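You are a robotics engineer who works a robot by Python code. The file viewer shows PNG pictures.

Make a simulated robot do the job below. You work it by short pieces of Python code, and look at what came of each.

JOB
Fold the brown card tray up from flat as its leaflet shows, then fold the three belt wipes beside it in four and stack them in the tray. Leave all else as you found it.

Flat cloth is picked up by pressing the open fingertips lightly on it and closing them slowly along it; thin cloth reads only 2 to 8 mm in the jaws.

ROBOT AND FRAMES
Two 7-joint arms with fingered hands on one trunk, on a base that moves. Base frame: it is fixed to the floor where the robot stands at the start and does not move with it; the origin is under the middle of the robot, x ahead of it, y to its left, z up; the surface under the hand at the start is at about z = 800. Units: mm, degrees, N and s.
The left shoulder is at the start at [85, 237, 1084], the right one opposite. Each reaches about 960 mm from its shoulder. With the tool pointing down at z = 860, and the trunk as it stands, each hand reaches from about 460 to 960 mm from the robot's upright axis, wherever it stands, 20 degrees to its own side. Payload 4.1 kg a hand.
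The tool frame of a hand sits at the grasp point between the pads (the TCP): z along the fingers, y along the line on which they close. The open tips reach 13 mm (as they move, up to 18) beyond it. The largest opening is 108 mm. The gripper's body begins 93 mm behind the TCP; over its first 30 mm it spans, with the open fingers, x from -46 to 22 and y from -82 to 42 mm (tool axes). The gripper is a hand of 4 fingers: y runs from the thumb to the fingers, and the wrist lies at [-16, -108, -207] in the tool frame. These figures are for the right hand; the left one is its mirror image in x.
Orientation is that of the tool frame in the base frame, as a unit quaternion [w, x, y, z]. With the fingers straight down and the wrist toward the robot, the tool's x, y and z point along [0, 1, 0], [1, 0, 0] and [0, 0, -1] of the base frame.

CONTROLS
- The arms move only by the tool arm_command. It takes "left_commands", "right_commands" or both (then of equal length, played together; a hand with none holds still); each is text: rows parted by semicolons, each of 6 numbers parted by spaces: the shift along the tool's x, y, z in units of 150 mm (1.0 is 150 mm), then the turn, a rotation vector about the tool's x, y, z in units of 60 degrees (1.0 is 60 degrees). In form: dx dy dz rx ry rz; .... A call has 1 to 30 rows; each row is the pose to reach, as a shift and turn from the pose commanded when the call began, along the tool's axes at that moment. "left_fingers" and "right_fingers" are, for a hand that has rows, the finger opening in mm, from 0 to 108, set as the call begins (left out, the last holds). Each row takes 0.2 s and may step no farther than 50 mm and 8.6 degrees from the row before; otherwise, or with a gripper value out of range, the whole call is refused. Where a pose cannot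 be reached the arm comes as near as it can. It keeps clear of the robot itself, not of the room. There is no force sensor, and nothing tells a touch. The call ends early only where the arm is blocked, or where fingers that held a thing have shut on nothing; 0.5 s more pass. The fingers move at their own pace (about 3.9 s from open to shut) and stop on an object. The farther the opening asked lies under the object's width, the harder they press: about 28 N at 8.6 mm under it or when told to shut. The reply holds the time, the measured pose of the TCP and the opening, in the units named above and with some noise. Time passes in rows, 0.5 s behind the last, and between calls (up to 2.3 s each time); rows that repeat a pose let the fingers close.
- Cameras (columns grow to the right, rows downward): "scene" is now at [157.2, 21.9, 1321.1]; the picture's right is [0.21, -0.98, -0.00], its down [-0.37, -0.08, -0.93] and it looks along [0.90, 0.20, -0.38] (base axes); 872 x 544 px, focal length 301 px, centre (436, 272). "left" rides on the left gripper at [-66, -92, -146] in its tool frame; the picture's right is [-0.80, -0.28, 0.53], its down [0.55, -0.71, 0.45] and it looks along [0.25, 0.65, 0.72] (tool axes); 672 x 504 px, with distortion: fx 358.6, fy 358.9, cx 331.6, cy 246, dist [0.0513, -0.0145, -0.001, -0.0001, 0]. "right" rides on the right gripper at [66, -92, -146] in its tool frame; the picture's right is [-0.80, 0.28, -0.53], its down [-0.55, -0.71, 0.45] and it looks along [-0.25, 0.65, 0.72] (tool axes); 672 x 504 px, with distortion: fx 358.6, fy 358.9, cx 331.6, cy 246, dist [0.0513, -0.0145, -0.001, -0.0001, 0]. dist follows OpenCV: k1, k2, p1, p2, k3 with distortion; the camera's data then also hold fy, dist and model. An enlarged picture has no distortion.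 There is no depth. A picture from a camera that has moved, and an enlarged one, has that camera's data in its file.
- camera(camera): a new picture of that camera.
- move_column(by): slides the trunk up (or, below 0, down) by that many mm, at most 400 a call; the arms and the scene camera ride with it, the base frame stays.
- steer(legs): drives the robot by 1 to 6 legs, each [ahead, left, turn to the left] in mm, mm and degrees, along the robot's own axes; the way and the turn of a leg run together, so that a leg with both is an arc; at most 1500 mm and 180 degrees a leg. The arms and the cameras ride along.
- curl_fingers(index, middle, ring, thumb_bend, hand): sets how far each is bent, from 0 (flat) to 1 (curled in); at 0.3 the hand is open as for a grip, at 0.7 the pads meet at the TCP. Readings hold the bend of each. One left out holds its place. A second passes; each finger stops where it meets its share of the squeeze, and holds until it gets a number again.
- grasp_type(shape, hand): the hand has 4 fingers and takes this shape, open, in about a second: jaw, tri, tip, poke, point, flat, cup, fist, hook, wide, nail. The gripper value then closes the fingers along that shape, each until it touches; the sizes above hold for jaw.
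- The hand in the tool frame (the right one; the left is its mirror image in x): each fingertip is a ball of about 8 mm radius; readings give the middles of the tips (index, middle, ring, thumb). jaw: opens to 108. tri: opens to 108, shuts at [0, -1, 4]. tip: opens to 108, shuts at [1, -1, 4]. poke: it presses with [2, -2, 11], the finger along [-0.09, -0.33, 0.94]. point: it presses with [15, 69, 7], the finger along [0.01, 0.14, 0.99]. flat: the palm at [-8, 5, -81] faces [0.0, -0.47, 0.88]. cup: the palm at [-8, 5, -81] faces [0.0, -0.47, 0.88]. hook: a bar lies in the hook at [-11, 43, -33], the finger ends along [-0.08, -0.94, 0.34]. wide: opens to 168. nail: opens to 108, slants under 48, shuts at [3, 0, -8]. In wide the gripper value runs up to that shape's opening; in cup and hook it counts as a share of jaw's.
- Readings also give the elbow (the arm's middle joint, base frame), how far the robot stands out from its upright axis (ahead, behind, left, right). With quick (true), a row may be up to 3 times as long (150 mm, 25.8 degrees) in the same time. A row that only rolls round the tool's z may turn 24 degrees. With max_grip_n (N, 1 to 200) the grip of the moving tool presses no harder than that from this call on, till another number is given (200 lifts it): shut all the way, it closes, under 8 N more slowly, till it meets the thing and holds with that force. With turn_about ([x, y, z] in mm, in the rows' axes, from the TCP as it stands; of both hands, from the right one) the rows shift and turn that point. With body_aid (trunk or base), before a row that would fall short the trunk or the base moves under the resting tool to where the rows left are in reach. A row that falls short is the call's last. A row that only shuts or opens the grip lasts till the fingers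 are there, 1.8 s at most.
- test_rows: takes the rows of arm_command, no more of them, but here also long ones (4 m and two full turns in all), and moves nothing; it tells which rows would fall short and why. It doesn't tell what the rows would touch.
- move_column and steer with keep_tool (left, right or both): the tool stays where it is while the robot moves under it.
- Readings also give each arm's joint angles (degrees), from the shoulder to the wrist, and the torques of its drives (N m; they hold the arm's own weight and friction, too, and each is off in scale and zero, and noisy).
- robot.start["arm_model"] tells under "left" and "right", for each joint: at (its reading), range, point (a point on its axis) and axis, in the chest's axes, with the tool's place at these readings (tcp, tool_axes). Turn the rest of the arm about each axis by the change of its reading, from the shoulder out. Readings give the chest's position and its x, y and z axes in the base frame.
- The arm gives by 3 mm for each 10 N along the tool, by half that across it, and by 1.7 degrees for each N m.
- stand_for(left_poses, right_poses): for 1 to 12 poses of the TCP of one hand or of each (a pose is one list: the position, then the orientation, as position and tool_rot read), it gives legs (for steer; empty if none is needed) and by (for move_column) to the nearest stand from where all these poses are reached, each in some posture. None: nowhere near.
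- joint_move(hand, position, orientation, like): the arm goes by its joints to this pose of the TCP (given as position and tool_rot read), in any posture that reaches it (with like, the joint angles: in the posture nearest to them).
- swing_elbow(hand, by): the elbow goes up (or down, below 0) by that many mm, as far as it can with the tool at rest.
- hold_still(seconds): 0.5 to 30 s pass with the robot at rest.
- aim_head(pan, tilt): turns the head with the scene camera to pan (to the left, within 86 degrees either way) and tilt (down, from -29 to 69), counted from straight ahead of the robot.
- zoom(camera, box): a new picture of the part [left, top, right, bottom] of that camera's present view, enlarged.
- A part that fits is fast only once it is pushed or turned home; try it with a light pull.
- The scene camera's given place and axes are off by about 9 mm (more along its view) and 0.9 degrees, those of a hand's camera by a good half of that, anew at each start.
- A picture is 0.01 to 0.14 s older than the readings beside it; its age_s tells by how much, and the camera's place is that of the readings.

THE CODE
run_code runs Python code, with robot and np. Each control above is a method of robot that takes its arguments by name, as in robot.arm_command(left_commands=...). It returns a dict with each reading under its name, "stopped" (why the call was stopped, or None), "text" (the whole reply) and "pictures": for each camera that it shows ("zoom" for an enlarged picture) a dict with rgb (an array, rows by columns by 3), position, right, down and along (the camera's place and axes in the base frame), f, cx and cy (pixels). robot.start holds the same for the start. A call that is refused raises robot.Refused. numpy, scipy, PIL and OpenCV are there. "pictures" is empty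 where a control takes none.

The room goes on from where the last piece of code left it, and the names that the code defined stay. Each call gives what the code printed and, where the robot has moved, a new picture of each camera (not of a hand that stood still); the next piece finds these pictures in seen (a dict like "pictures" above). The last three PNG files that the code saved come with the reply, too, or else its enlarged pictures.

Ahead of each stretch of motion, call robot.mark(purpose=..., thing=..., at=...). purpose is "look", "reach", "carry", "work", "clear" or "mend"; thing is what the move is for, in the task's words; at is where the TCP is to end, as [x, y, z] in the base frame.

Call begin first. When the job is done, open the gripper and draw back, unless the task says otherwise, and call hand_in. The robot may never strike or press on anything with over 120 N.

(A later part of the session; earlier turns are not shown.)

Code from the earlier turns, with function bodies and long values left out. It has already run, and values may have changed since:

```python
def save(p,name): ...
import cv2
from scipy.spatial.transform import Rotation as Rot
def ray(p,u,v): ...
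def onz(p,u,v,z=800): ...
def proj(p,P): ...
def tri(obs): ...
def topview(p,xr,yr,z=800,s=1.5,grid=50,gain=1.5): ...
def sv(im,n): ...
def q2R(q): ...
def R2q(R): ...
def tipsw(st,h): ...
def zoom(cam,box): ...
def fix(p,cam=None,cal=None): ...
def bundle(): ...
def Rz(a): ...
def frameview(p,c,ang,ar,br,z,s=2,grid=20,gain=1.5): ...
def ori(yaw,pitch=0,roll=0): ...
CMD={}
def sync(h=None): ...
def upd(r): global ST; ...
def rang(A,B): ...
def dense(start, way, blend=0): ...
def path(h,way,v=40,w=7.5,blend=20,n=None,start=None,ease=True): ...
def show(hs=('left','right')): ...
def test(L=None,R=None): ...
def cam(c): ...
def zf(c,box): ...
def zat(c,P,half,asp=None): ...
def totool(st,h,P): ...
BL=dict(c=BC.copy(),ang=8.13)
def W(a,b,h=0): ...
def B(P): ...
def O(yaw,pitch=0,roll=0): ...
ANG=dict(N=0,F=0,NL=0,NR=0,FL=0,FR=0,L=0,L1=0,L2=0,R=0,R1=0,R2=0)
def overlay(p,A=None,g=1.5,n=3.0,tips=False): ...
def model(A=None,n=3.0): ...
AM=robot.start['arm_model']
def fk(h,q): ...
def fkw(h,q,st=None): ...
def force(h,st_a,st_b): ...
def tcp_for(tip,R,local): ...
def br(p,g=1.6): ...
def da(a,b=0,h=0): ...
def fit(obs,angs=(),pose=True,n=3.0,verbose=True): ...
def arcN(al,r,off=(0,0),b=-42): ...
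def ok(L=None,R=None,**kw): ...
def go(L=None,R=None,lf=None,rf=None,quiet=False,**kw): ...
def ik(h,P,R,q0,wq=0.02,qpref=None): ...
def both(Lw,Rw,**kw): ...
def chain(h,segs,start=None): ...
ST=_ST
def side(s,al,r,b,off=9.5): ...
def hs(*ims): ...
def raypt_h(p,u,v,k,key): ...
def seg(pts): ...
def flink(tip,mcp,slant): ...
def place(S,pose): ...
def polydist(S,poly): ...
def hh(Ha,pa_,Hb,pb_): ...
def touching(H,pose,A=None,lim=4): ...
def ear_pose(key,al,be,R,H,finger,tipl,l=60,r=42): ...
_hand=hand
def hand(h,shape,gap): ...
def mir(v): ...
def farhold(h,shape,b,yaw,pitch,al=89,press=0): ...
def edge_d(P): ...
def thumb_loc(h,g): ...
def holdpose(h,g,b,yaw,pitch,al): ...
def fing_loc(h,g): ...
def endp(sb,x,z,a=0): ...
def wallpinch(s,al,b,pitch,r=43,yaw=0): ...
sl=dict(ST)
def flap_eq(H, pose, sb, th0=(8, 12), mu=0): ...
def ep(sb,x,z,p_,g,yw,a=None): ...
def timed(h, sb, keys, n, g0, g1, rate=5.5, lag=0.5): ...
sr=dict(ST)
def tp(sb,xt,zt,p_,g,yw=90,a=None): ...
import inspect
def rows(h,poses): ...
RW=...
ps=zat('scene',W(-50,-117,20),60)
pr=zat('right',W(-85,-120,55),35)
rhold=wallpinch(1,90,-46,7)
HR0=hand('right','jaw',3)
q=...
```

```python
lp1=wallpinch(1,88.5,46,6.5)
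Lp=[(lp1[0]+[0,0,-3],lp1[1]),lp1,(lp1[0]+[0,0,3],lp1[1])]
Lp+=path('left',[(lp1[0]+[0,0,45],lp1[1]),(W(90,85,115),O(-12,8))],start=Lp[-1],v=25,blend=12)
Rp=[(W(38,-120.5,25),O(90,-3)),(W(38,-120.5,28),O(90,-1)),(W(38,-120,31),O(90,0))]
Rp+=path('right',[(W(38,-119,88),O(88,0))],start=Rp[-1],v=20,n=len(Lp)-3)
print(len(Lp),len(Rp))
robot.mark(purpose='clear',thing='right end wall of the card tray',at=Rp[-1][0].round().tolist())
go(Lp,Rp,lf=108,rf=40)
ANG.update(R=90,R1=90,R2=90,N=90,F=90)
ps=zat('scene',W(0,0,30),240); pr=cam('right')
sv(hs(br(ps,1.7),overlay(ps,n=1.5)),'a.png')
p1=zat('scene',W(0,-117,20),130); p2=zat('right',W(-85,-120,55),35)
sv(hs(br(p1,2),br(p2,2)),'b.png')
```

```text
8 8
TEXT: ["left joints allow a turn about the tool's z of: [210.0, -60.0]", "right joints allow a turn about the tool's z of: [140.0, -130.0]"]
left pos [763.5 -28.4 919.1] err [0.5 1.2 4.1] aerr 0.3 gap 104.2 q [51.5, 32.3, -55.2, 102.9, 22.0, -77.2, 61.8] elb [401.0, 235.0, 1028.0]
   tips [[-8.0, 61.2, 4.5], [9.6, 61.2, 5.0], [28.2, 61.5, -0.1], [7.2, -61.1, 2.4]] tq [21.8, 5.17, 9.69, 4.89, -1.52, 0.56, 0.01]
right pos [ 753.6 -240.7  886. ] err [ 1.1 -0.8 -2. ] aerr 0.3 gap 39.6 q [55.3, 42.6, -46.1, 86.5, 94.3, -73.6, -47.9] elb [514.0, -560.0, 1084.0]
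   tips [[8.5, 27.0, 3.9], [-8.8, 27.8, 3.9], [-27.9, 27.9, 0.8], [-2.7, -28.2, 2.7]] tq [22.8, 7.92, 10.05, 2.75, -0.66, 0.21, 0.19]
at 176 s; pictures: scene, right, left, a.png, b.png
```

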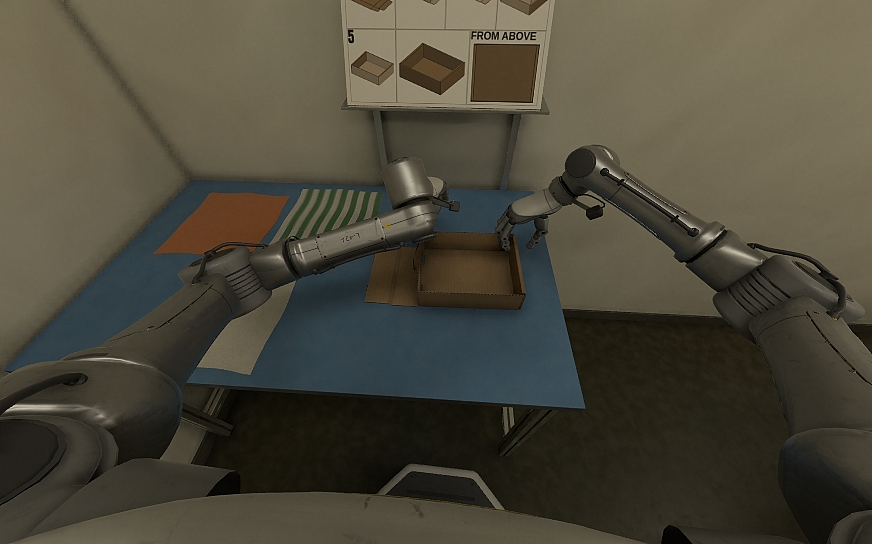

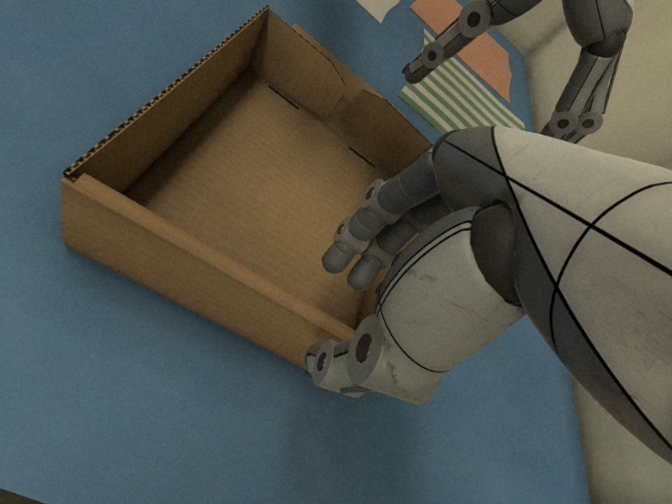

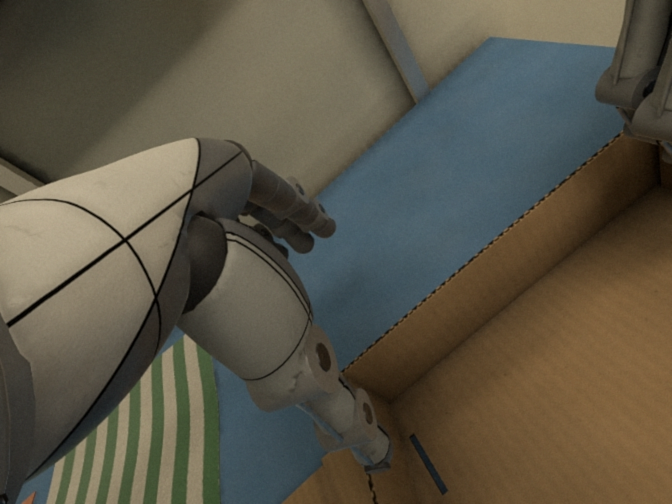

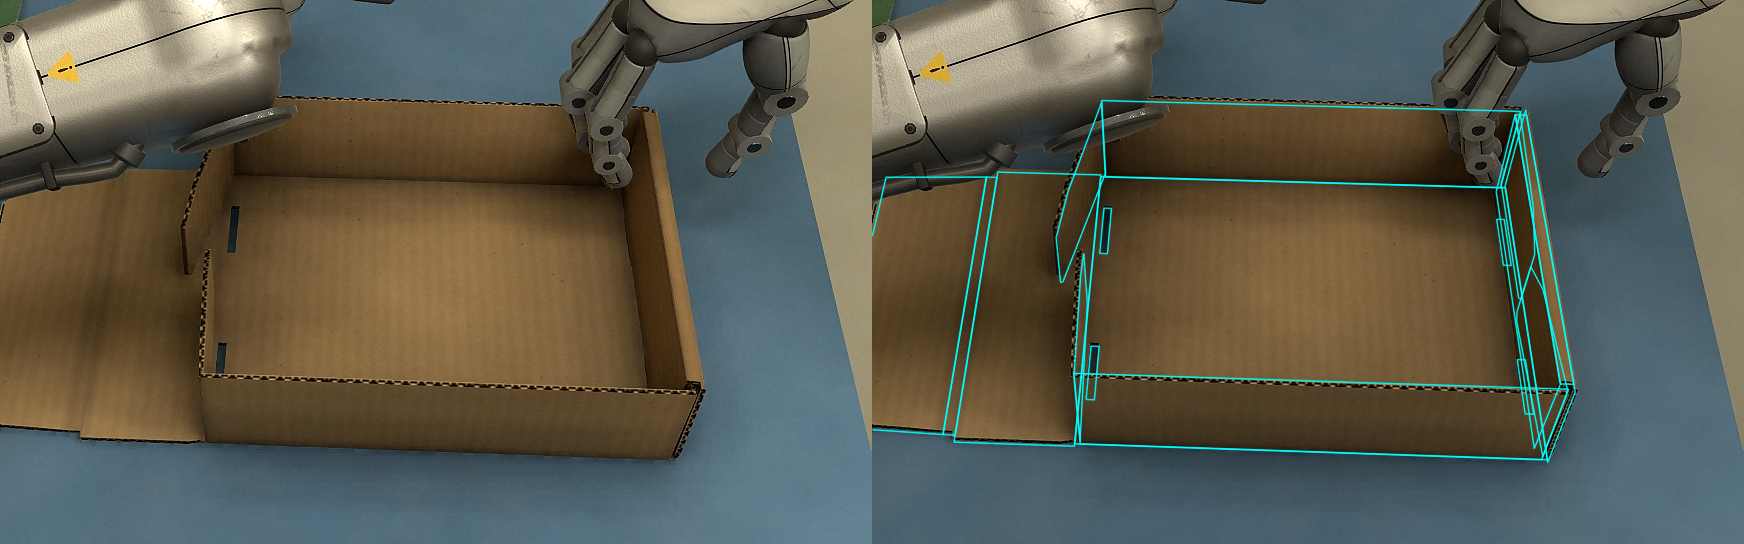

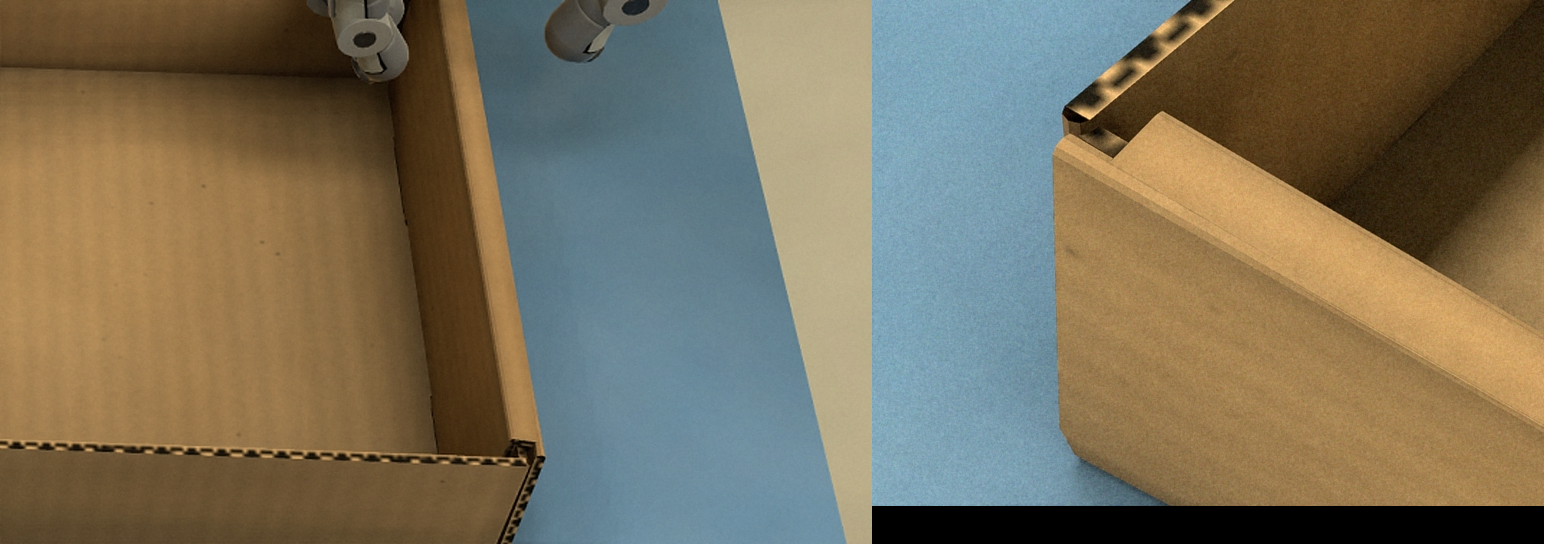

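```python
p1=zat('scene',W(-45,-115,5),40); p2=zat('scene',W(50,-115,5),50); p3=zat('scene',W(-97,-120,55),35)
sv(hs(br(p1,2.4),br(p2,2.4)),'a.png'); sv(br(p3,2.2),'b.png')
fit([(ps,'slotL-1','c',220.5,371,3),(ps,'slotL1','c',233,229,3),(ps,'N',2,693,392),(ps,'N',1,203,376),(ps,'F',2,643,109),(ps,'N',3,672,456),(ps,'FL',3,184,224),(ps,'NL',3,207,251)][1:],['F','N','FL','NL'],n=1.5)
sv(overlay(ps,n=1.5),'c.png')
```

```text
BL [ 692.8 -130.1] 11.63 {'F': np.float64(86.1), 'N': np.float64(87.6), 'FL': np.float64(78.2), 'NL': np.float64(86.9)} res mm [-0.2  0.3  1.7 -0.5 -0.9  0.2  1.7 -2.7 -1.6  0.4 -0.1  0.3 -0.  -0.1]
at 176 s; pictures: a.png, b.png, c.png
```

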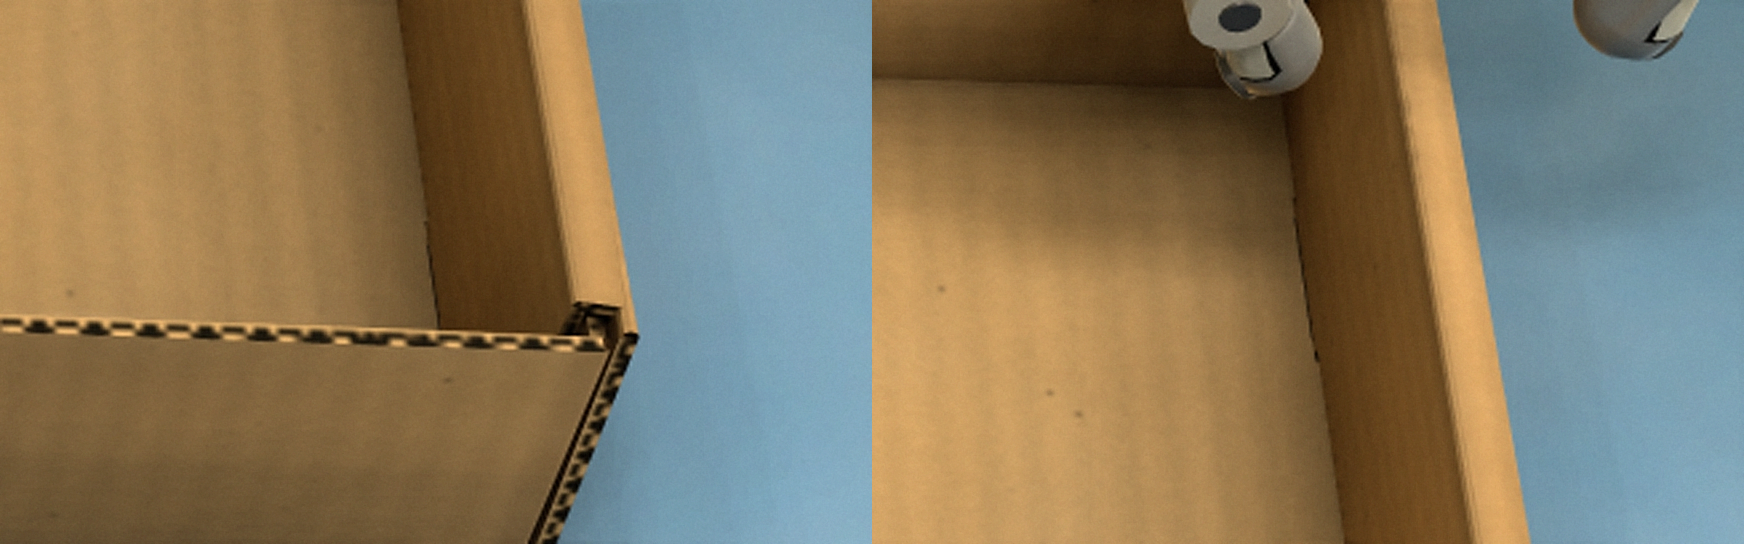

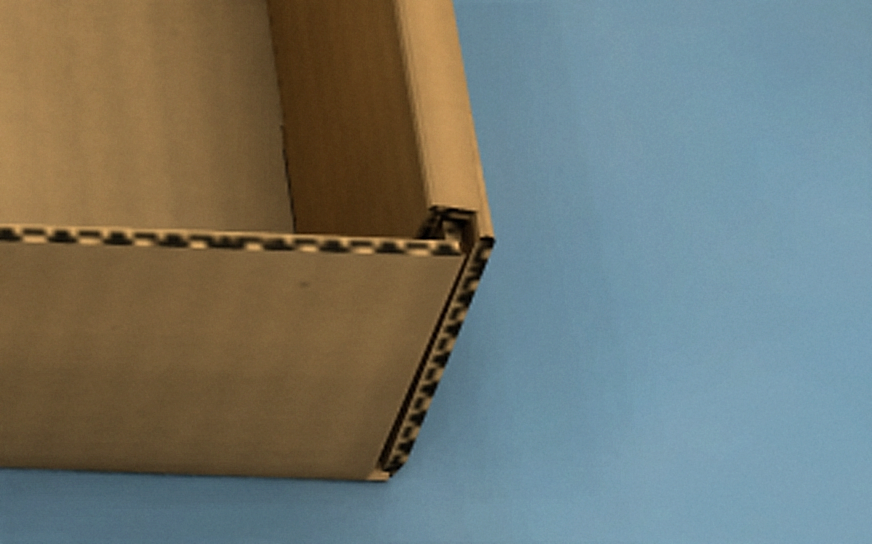

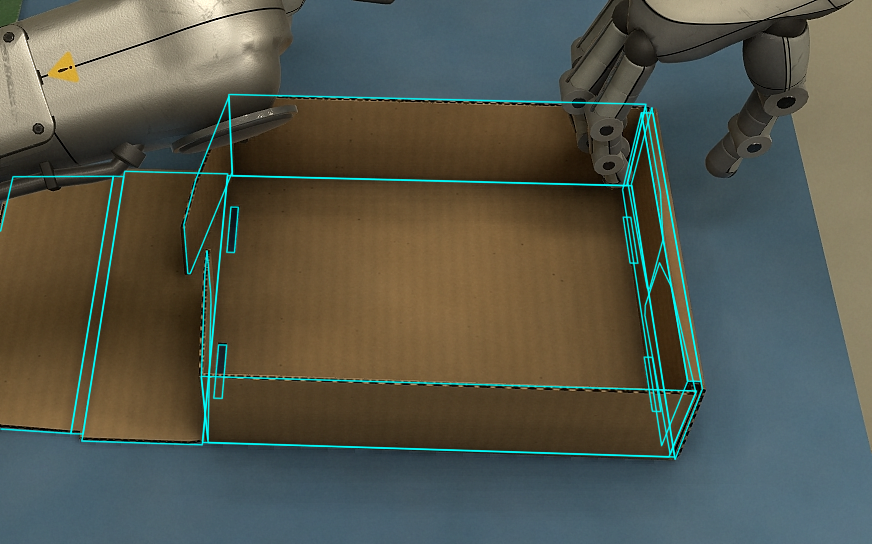

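```python
rp0=wallpinch(1,86.5,-46,5)
lpre=ep(1,-168,68,24,108,70,30)
Rw=[(W(70,-85,100),O(45,2)),(rp0[0]+[0,0,48],O(6,5)),(rp0[0]+[0,0,30],rp0[1])]
Lw=[(W(60,200,120),O(-38,15)),(lpre[0]+[0,0,35],O(-64,22)),lpre]
Rp=path('right',Rw,v=35,w=7.8,blend=14)
Rp2=path('right',[rp0],start=Rp[-1],v=12,ease=False)
n=len(Rp)+len(Rp2)
Lp=path('left',Lw,v=40,blend=25,n=n)
print(len(Rp),len(Rp2),len(Lp))
HRg=hand('right','jaw',40); HLg=hand('left','jaw',108)
Rall=Rp+Rp2
print([round(hh(HLg,Lp[min(i,len(Lp)-1)],HRg,Rall[i])) for i in range(len(Rall))])
print([touching(HRg,p,lim=3) for p in Rall]); print([touching(HLg,p,lim=6) for p in Lp])
print(ok(Lp,Rall))
```

```text
13 3 16
[146, 152, 159, 162, 167, 176, 187, 202, 220, 239, 245, 237, 243, 254, 260, 260]
[{}, {}, {}, {}, {}, {}, {}, {}, {}, {}, {}, {}, {}, {}, {}, {}]
[{}, {}, {}, {}, {}, {}, {}, {}, {}, {}, {}, {}, {}, {}, {}, {}]
(True, ['every row is in reach'])
at 176 s; pictures: scene
```

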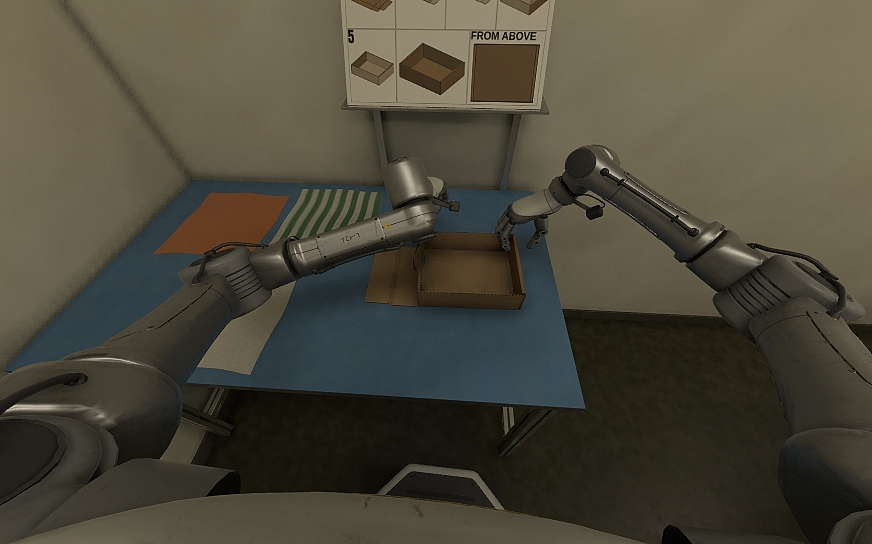

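```python
robot.mark(purpose='reach',thing='far side wall of the card tray',at=rp0[0].round().tolist())
go(Lp[:13],Rp,rf=28,quiet=True)
go(Lp[13:],Rp2+[rp0]*3,rf=0)
sr=dict(ST); sl=dict(ST)
print(B(tipsw(ST,'right')).round(1),B(tipsw(ST,'left')).round(1))
ps=zat('scene',W(0,60,30),300); pr=cam('right'); pl=cam('left')
sv(overlay(ps,n=1.5),'a.png'); sv(hs(overlay(pl,n=1.5),overlay(pr,n=1.5)),'b.png')
```

```text
TEXT: ["left joints allow a turn about the tool's z of: [160.0, -10.0]", "right joints allow a turn about the tool's z of: [110.0, -120.0]"]
TEXT: ["left joints allow a turn about the tool's z of: [140.0, -30.0]", "right joints allow a turn about the tool's z of: [110.0, -120.0]"]
left pos [631.9 210.  849. ] err [3.  2.2 2.7] aerr 0.5 gap 104.2 q [32.8, 68.4, -41.3, 93.0, 129.7, -43.7, -69.7] elb [222.0, 408.0, 1102.0]
   tips [[-8.3, 60.4, 2.6], [10.1, 62.3, 4.5], [28.2, 61.5, -0.1], [7.2, -61.1, 2.4]] tq [16.33, 15.56, 10.74, 3.25, 0.48, 0.41, 0.02]
right pos [ 802.6 -155.3  846.6] err [ 0.5 -0.8 -1.6] aerr 0.4 gap 0.2 q [46.0, 24.4, -51.2, 90.5, 15.6, -74.6, 58.3] elb [484.0, -469.0, 981.0]
   tips [[8.9, 3.5, 2.5], [-13.2, 4.0, 3.9], [-27.8, 4.2, 0.8], [0.7, -9.0, 2.1]] tq [21.45, 4.6, 9.09, 4.36, -2.42, 0.34, 0.35]
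[[106.1 -37.9  44.4]
 [106.8 -60.   43.2]
 [106.7 -74.6  46.3]
 [ 93.7 -46.2  43.7]] [[ 20.  289.8  71.6]
 [ 38.1 293.6  70.7]
 [ 54.3 302.2  74.5]
 [ -2.8 399.2  21.5]]
at 182 s; pictures: scene, right, left, a.png, b.png
```

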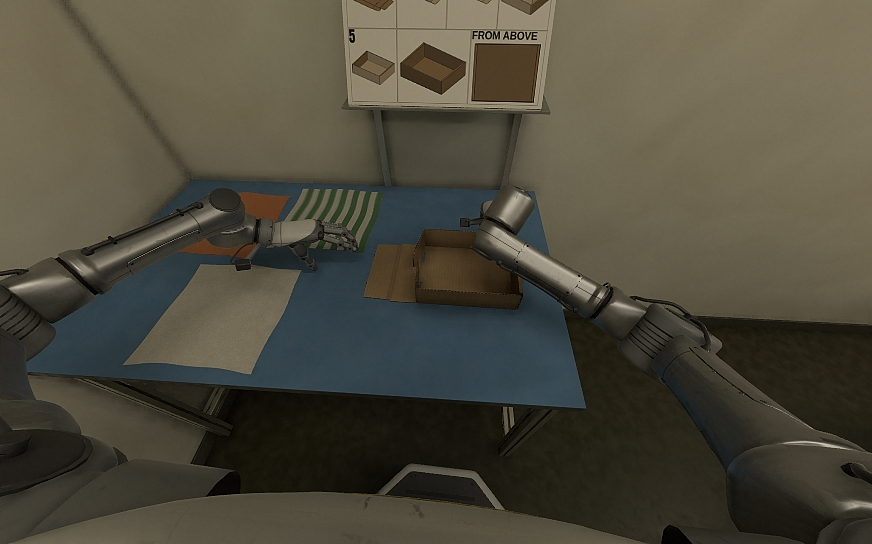

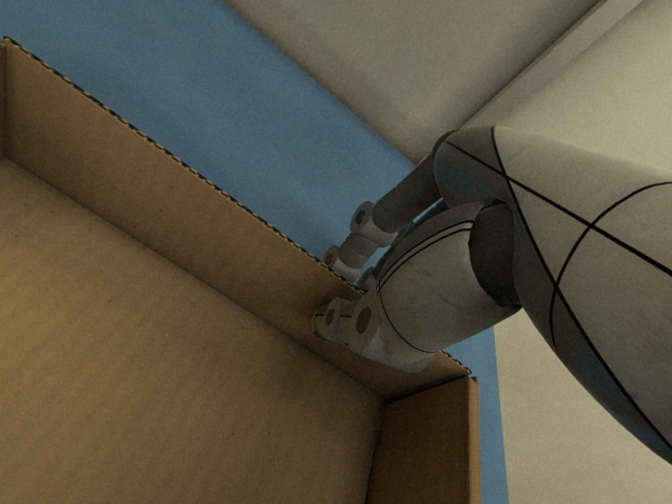

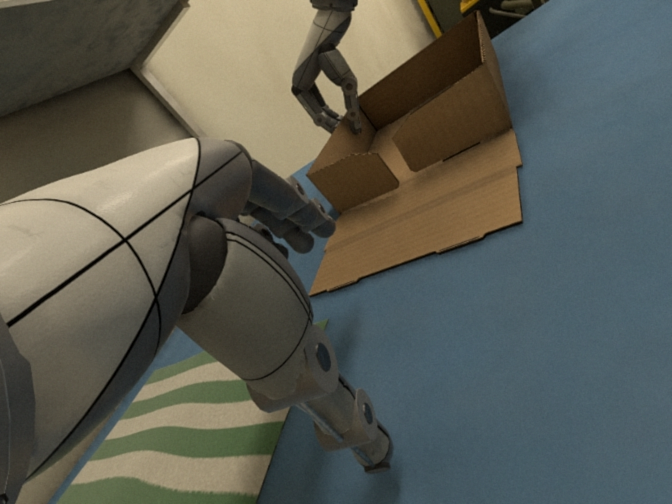

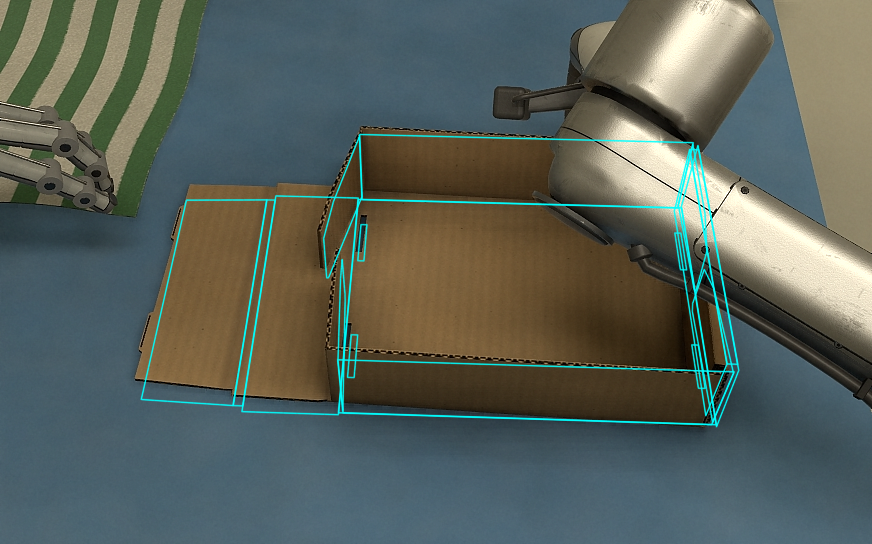

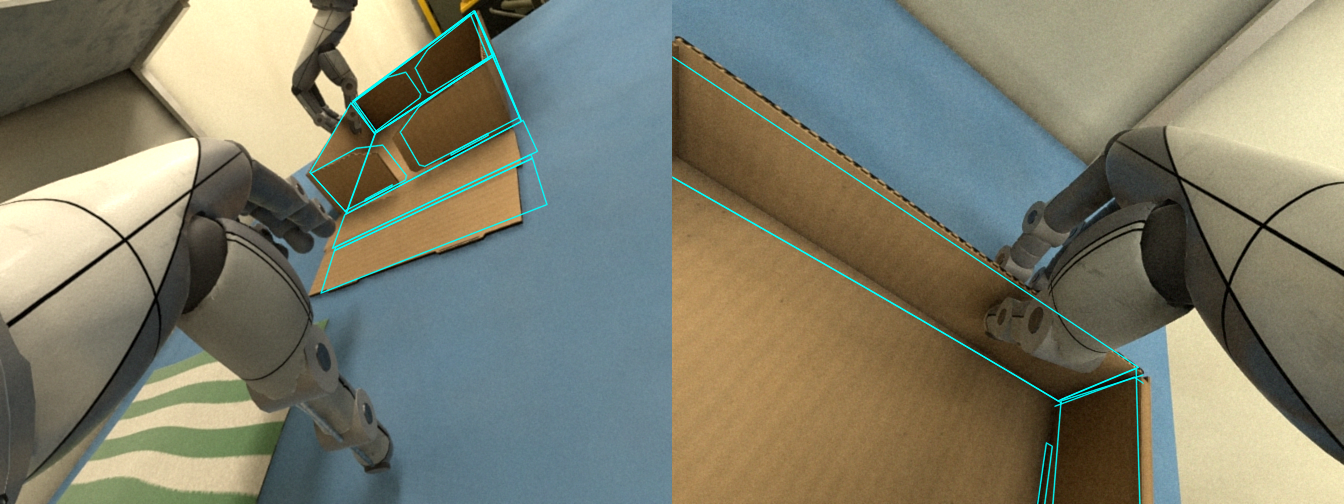

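```python
fit([(ps,'slotL1','c',363,233,3),(ps,'N',2,724,372),(ps,'N',1,328,347),(ps,'F',1,361,128),(ps,'N',3,709,424),(ps,'FL',3,319,230),(ps,'L2',2,136,380),(ps,'L2',1,190,184),(pl,'L2',2,521,221),(pl,'L',2,521,165),(pr,'F',1,5,39),(pr,'F',2,468,375)],['F','N','FL'],n=1.5)
sv(overlay(ps,n=1.5),'a.png'); sv(hs(overlay(pl,n=1.5),overlay(pr,n=1.5)),'b.png')
print(B(tipsw(ST,'right')).round(1),B(tipsw(ST,'left')).round(1))
def tilt(pose,th):
    ax=Rz(BL['ang'])@np.array([1.,0,0]); Rt=Rot.from_rotvec(ax*np.radians(th)).as_matrix(); c=W(0,-124,0)
    return (c+Rt@(pose[0]-c),Rt@pose[1])
rp0=CMD['right']
Rt_=[tilt(rp0,t) for t in (1.5,4.5,8,11,12.5)]
Lin=path('left',[ep(1,-104,64,24,108,70,30)],v=16)
LB=timed('left',1,[(0,-104,64,24,70,30),(3,-92,66,27,72,32),(6,-76,72,35,75,35),(10,-54,85,47,79,40),(14,-20,96,51,83,42)],14,108,55)
for i,p_ in enumerate(LB):
    g=max(55,108-5.5*(i+.5)); th=B(p_[0]+p_[1]@thumb_loc('left',g)); print((123-th[1]).round(),th[2].round(),end=' | ')
LC=path('left',[ep(1,12,99,50,55,86),ep(1,40,90,38,55,88),ep(1,50,79,30,55,89),ep(1,55,66,19,55,90)],v=14,w=6,blend=5,start=LB[-1])
print(ok(R=Rt_)); print(ok(L=Lin+LB+LC))
```

```text
BL [ 697.1 -126.1] 9.31 {'F': np.float64(88.6), 'N': np.float64(87.1), 'FL': np.float64(77.0)} res mm [-0.6 -0.2 -1.  -0.  -0.1  0.1  0.5 -0.1 -5.3 -0.  -0.2  1.8  0.   0.
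  0.7  1.5  0.3 -0.1 -0.3 -0.7  1.2  2.2  0.  -1. ]
[[102.7 -36.8  44.4]
 [104.3 -58.9  43.2]
 [104.8 -73.4  46.3]
 [ 90.6 -45.5  43.7]] [[  3.4 287.2  71.6]
 [ 21.4 291.8  70.7]
 [ 37.1 301.   74.5]
 [-23.8 395.6  21.5]]
-205.0 15.0 | -195.0 16.0 | -186.0 17.0 | -174.0 18.0 | -162.0 18.0 | -151.0 20.0 | -138.0 22.0 | -126.0 26.0 | -114.0 29.0 | -102.0 34.0 | -93.0 36.0 | -83.0 38.0 | -74.0 40.0 | -65.0 42.0 | (True, ['every row is in reach'])
(True, ['every row is in reach'])
at 182 s; pictures: scene, a.png, b.png
```

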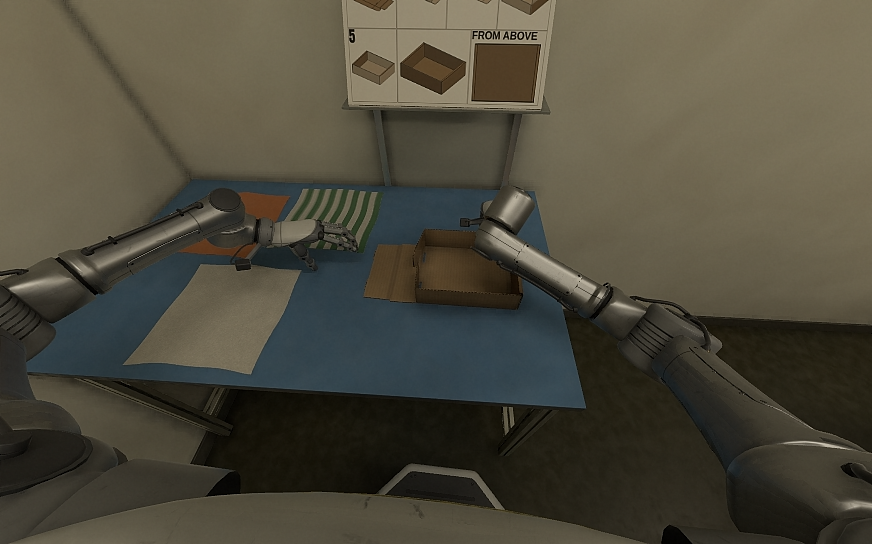

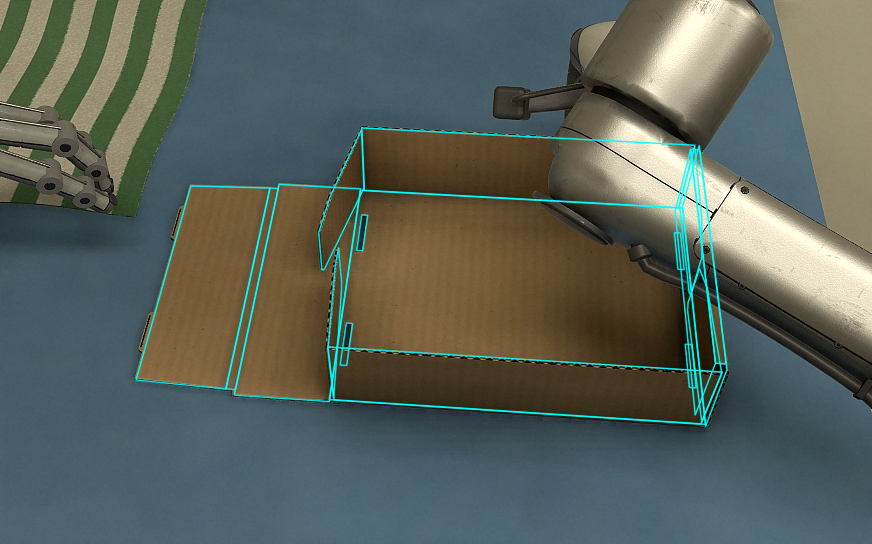

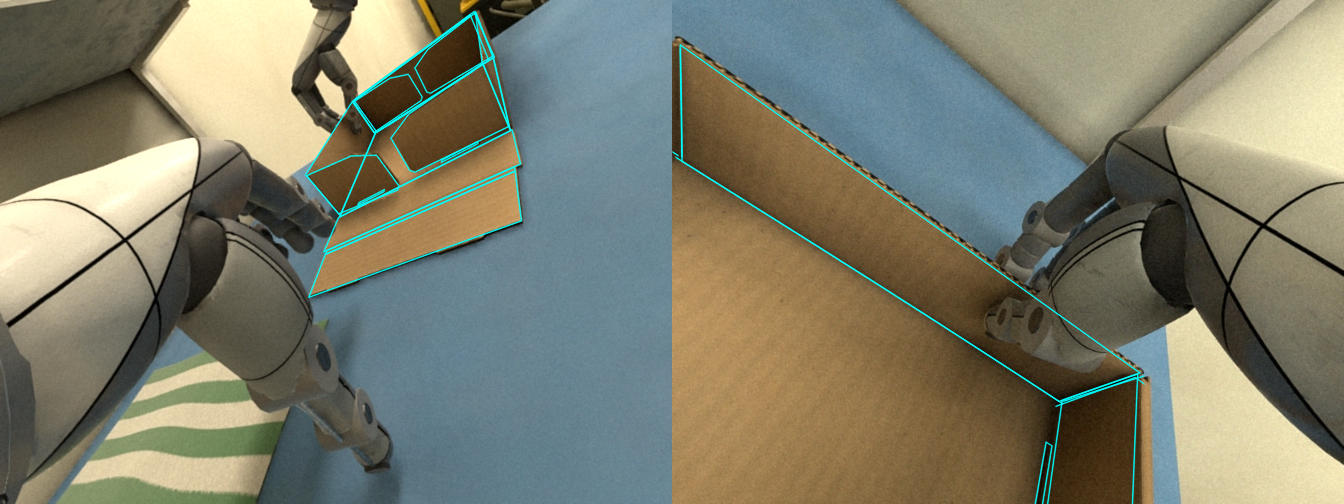

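```python
Rt_=[tilt(rp0,t) for t in (1.5,5,9,12,13.5)]
robot.mark(purpose='work',thing='card tray, tipped to raise its left flap',at=Rt_[-1][0].round().tolist())
go(R=Rt_)
ps=zat('scene',W(0,60,30),300); pl=cam('left')
def model_t(th,A=None,n=1.5):
    ax=Rz(BL['ang'])@np.array([1.,0,0]); Rt=Rot.from_rotvec(ax*np.radians(th)).as_matrix(); c=W(0,-124,0)
    return {k:c+(v-c)@Rt.T for k,v in model(A,n).items()}
def ov(p,m,g=1.5):
    im=br(p,g)
    for k,v in m.items():
        for a,b in zip(v,np.roll(v,-1,0)):
            uv=proj(p,np.linspace(a,b,8))
            if np.all(np.isfinite(uv)) and np.abs(uv).max()<5000: cv2.polylines(im,[(uv*16-8).round().astype(np.int32)],False,(0,255,255),1,cv2.LINE_AA,4)
    return im
sv(hs(ov(ps,model_t(13.5)),ov(pl,model_t(13.5))),'a.png')
```

```text
TEXT: ["right joints allow a turn about the tool's z of: [130.0, -120.0]"]
right pos [ 805.7 -168.2  864.4] err [ 1.4 -0.4 -0.9] aerr 0.3 gap 0.2 q [41.6, 27.9, -43.5, 94.7, 22.8, -66.7, 58.4] elb [467.0, -502.0, 971.0]
   tips [[8.9, 3.5, 2.5], [-11.7, 3.1, 3.8], [-28.5, 2.7, -0.7], [0.7, -9.0, 2.1]] tq [20.69, 4.45, 9.04, 4.73, -2.29, 0.5, 0.26]
at 183 s; pictures: scene, right, a.png
```

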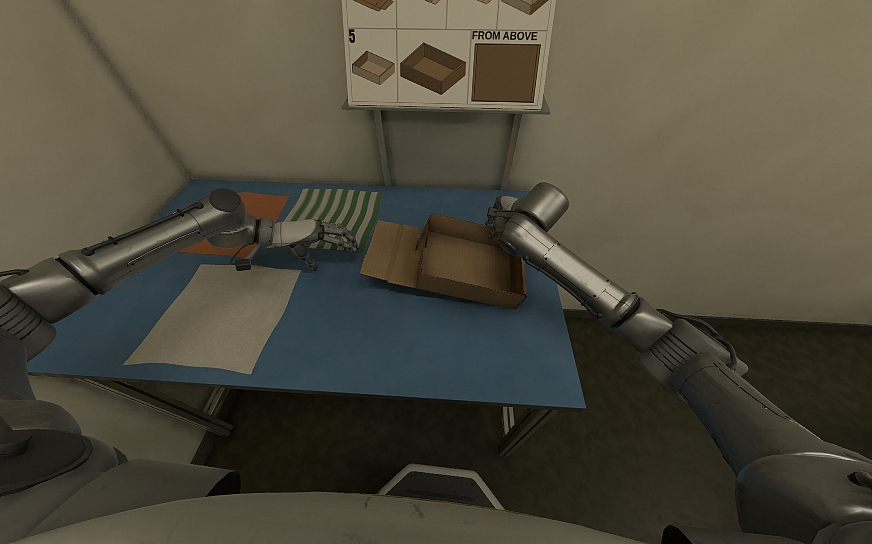

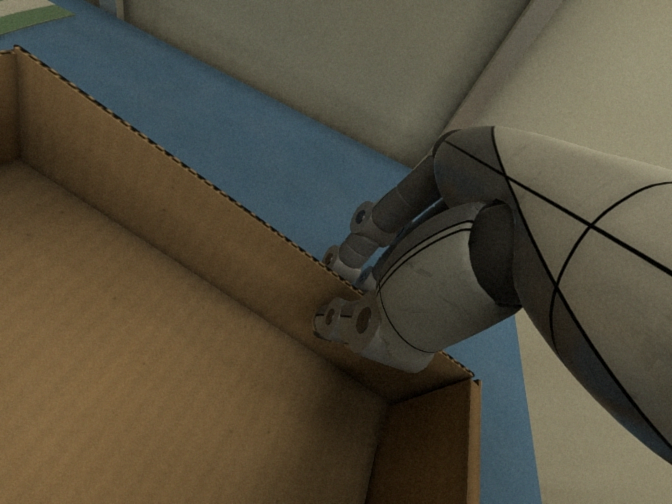

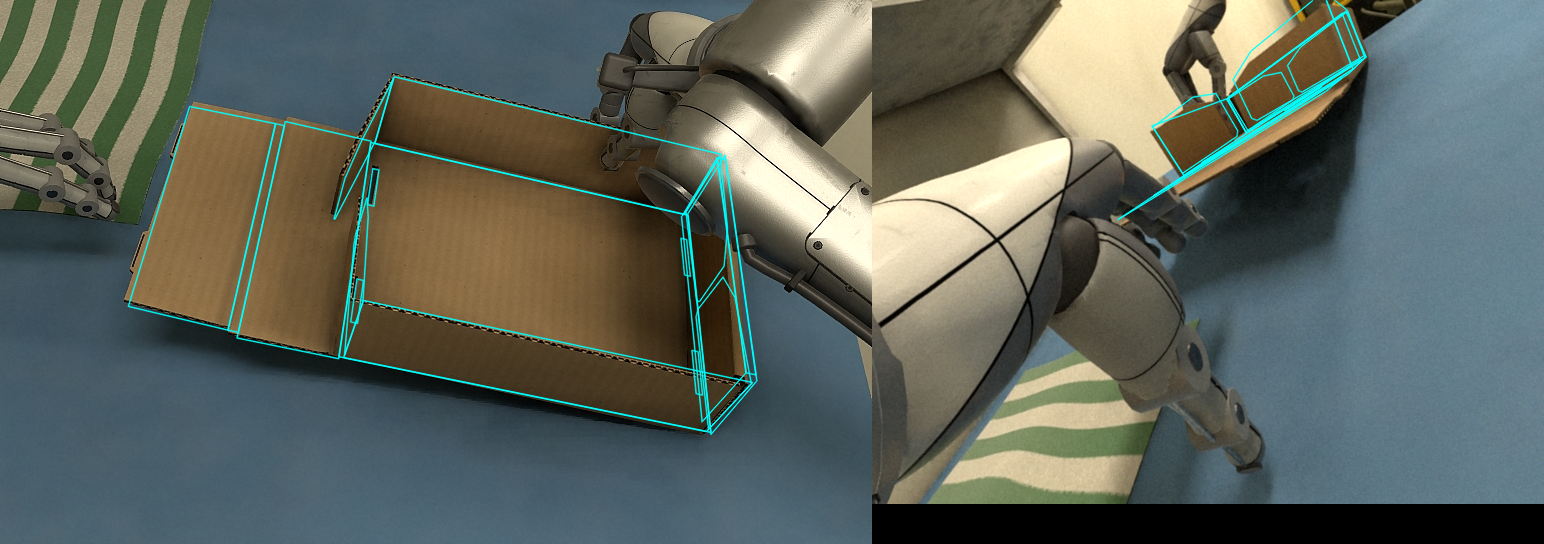

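```python
z1=zat('left',W(-20,245,82),110); sv(ov(z1,model_t(12.8)),'a.png'); sv(br(z1,1.6),'b.png')
P=tri([(ps,124,301),(pl,441,121)]); print(P, B(P[0] if isinstance(P,tuple) else P))
```

```text
(array([577.59374333, 108.47670736, 881.10817131]), [0.4, 0.4]) [-80.00026354 250.86680477  81.10817131]
at 183 s; pictures: a.png, b.png
```

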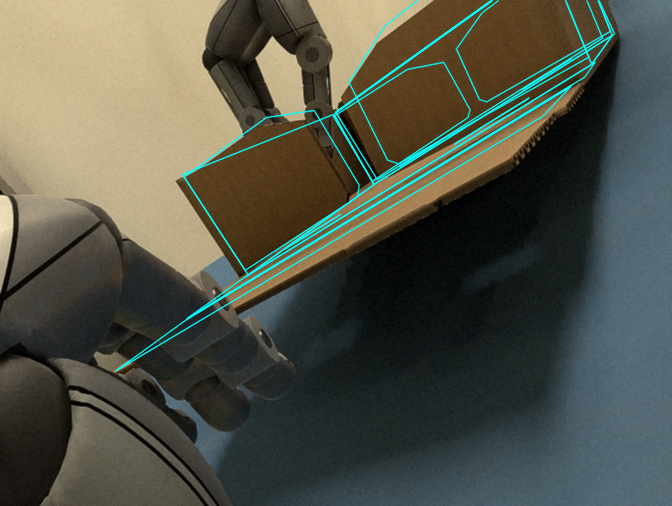

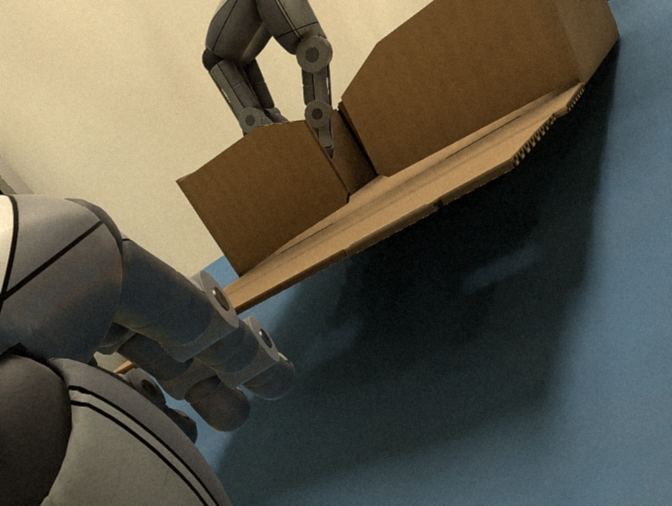

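```python
Lin=path('left',[ep(1,-100,63,23.5,108,70,30)],v=16)
Rup=[tilt(rp0,t) for t in np.interp(np.arange(1,len(Lin)+1),[0,3],[13.5,16.5])]
Lin2=path('left',[ep(1,-90,65,24.5,108,72,32)],n=7,start=Lin[-1])
rpd=(rp0[0]+[0,0,-6],rp0[1])
Rdn=[tilt(rp0,t) for t in (15.5,12.5,9,5.5,2,0)]+[rpd]
robot.mark(purpose='work',thing='left end wall of the card tray',at=Lin2[-1][0].round().tolist())
go(Lin+Lin2,Rup+Rdn)
print(force('right',sr,ST),B(tipsw(ST,'left')).round(1))
A=dict(L=32,L1=6,L2=6)
ps=zat('scene',W(0,60,30),300); pl=cam('left')
sv(hs(overlay(ps,A,n=1.5),overlay(pl,A,n=1.5)),'a.png')
```

```text
TEXT: ["left joints allow a turn about the tool's z of: [140.0, -20.0]", "right joints allow a turn about the tool's z of: [110.0, -120.0]"]
left pos [665.5 139.5 845.8] err [2.2 1.2 3. ] aerr 0.6 gap 104.2 q [38.6, 60.9, -45.3, 92.5, 122.9, -42.8, -64.7] elb [269.0, 382.0, 1082.0]
   tips [[-8.3, 60.4, 2.6], [9.8, 62.3, 3.4], [28.2, 61.5, -0.1], [7.2, -61.1, 2.4]] tq [18.94, 12.21, 10.08, 5.04, 0.43, 0.54, 0.15]
right pos [ 802.9 -152.8  845.1] err [0.8 1.7 2.9] aerr 0.6 gap 0.0 q [46.0, 24.3, -51.5, 90.0, 15.6, -73.8, 58.3] elb [483.0, -468.0, 981.0]
   tips [[6.3, 4.6, 2.2], [-10.2, 3.7, 4.1], [-27.9, 3.6, -0.5], [1.3, -8.7, 1.6]] tq [15.38, 5.76, 6.63, 2.2, -1.21, -0.42, 0.17]
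[0.4 0.8 8. ] [[ 20.8 211.5  68.8]
 [ 38.6 215.   69. ]
 [ 55.5 222.7  71.9]
 [  2.2 321.3  17.9]]
at 187 s; pictures: scene, right, left, a.png
```

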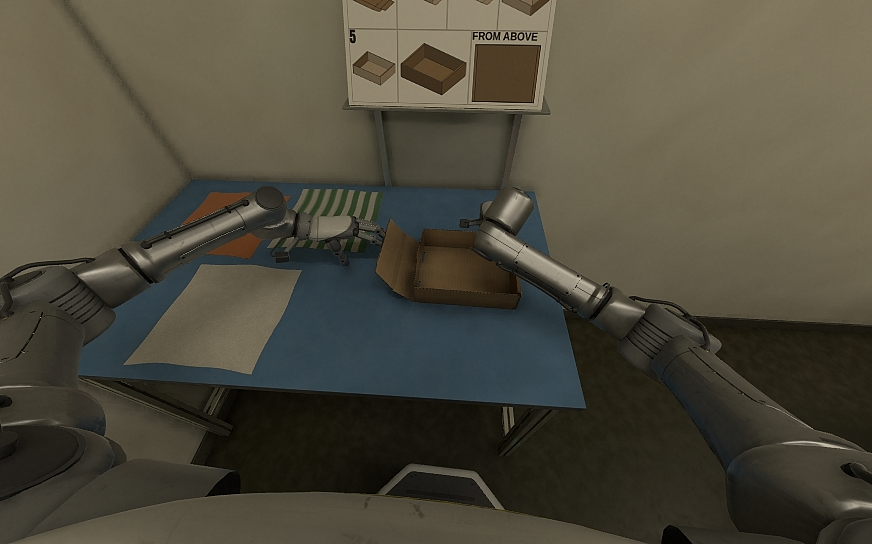

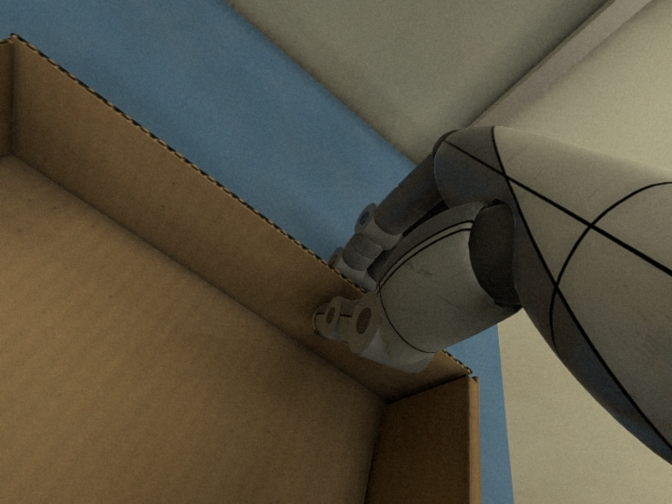

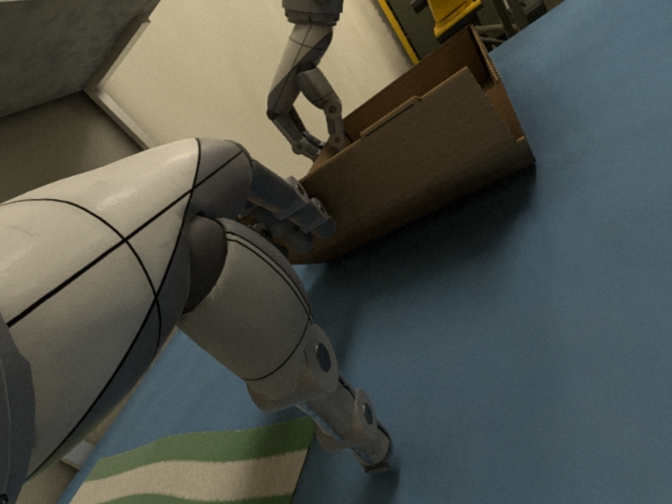

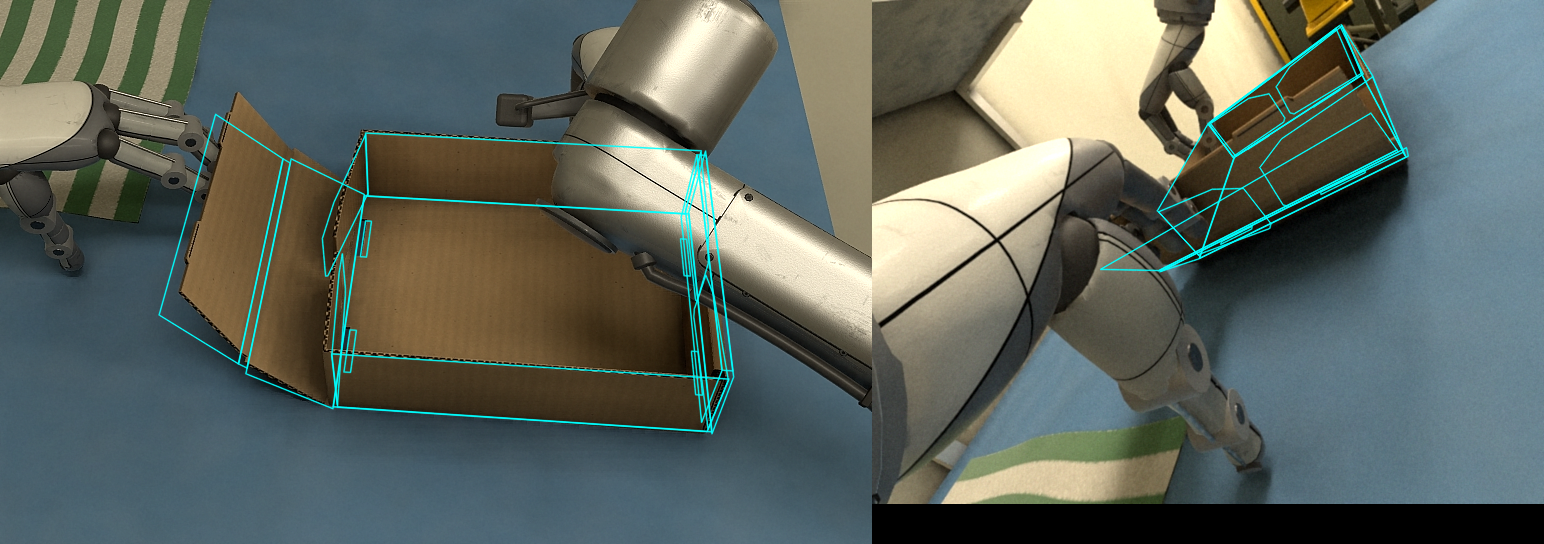

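```python
ANG.update(L=36,L1=10,L2=10)
fit([(ps,'slotL1','c',364,238,3),(ps,'N',2,727,376),(ps,'N',1,326,350),(ps,'F',1,361,131),(ps,'N',3,709,430),(ps,'L2',2,181,293),(ps,'L2',1,237,92),(ps,'L',1,295,151),(pl,'L2',2,466,67),(pl,'L',3,536,165)],['L','L1','L2'],n=1.5)
LB=timed('left',1,[(0,-90,65,24.5,72,32),(4,-74,71,32,75,35),(9,-52,84,45,79,40),(13,-20,95,51,83,42)],13,108,55)
for i,p_ in enumerate(LB):
    g=max(55,108-5.5*(i+.5)); th=B(p_[0]+p_[1]@thumb_loc('left',g)); print((123-th[1]).round(),th[2].round(),end=' | ')
LC=path('left',[ep(1,12,97,50,55,86)],v=10,w=5,blend=5,start=LB[-1],ease=False)
robot.mark(purpose='work',thing='left end wall of the card tray',at=LC[-1][0].round().tolist())
go(L=LB+LC,lf=55)
print(force('right',sr,ST),B(tipsw(ST,'left')).round(1))
A=dict(L=78,L1=30,L2=30,FL=88)
ps=zat('scene',W(0,60,40),220); pl=cam('left')
sv(hs(overlay(ps,A,n=1.5),overlay(pl,A,n=1.5)),'a.png'); sv(br(ps,1.7),'b.png')
```

```text
BL [ 698.3 -123.2] 9.11 {'L': np.float64(40.6), 'L1': np.float64(18.3), 'L2': np.float64(0.1)} res mm [-0.8 -1.2 -2.1  0.7  0.7  0.5  1.2 -0.  -4.4 -0.3  0.7  0.4  0.1  0.4
  0.  -1.1  1.3  0.  -1.4 -4. ]
-191.0 14.0 | -180.0 15.0 | -170.0 16.0 | -160.0 17.0 | -149.0 19.0 | -138.0 21.0 | -127.0 24.0 | -117.0 27.0 | -106.0 31.0 | -93.0 36.0 | -83.0 38.0 | -74.0 39.0 | -65.0 41.0 | TEXT: ["left joints allow a turn about the tool's z of: [110.0, -120.0]"]
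left pos [712.2  18.6 877.1] err [0.6 1.7 4.7] aerr 0.6 gap 54.5 q [41.1, 38.3, -31.7, 68.0, 138.2, -65.5, -87.5] elb [344.0, 284.0, 1005.0]
   tips [[-8.9, 34.4, 4.5], [10.8, 35.5, 4.0], [26.7, 35.7, 0.8], [3.9, -36.5, 3.1]] tq [21.61, 6.83, 7.18, 7.22, 1.5, 0.33, 0.1]
[ 0.6 -1.7  7.6] [[ 28.8 111.9 100.7]
 [ 48.5 112.8 101.9]
 [ 64.2 116.1 104.1]
 [ 38.7 158.9  47. ]]
at 191 s; pictures: scene, left, a.png, b.png
```

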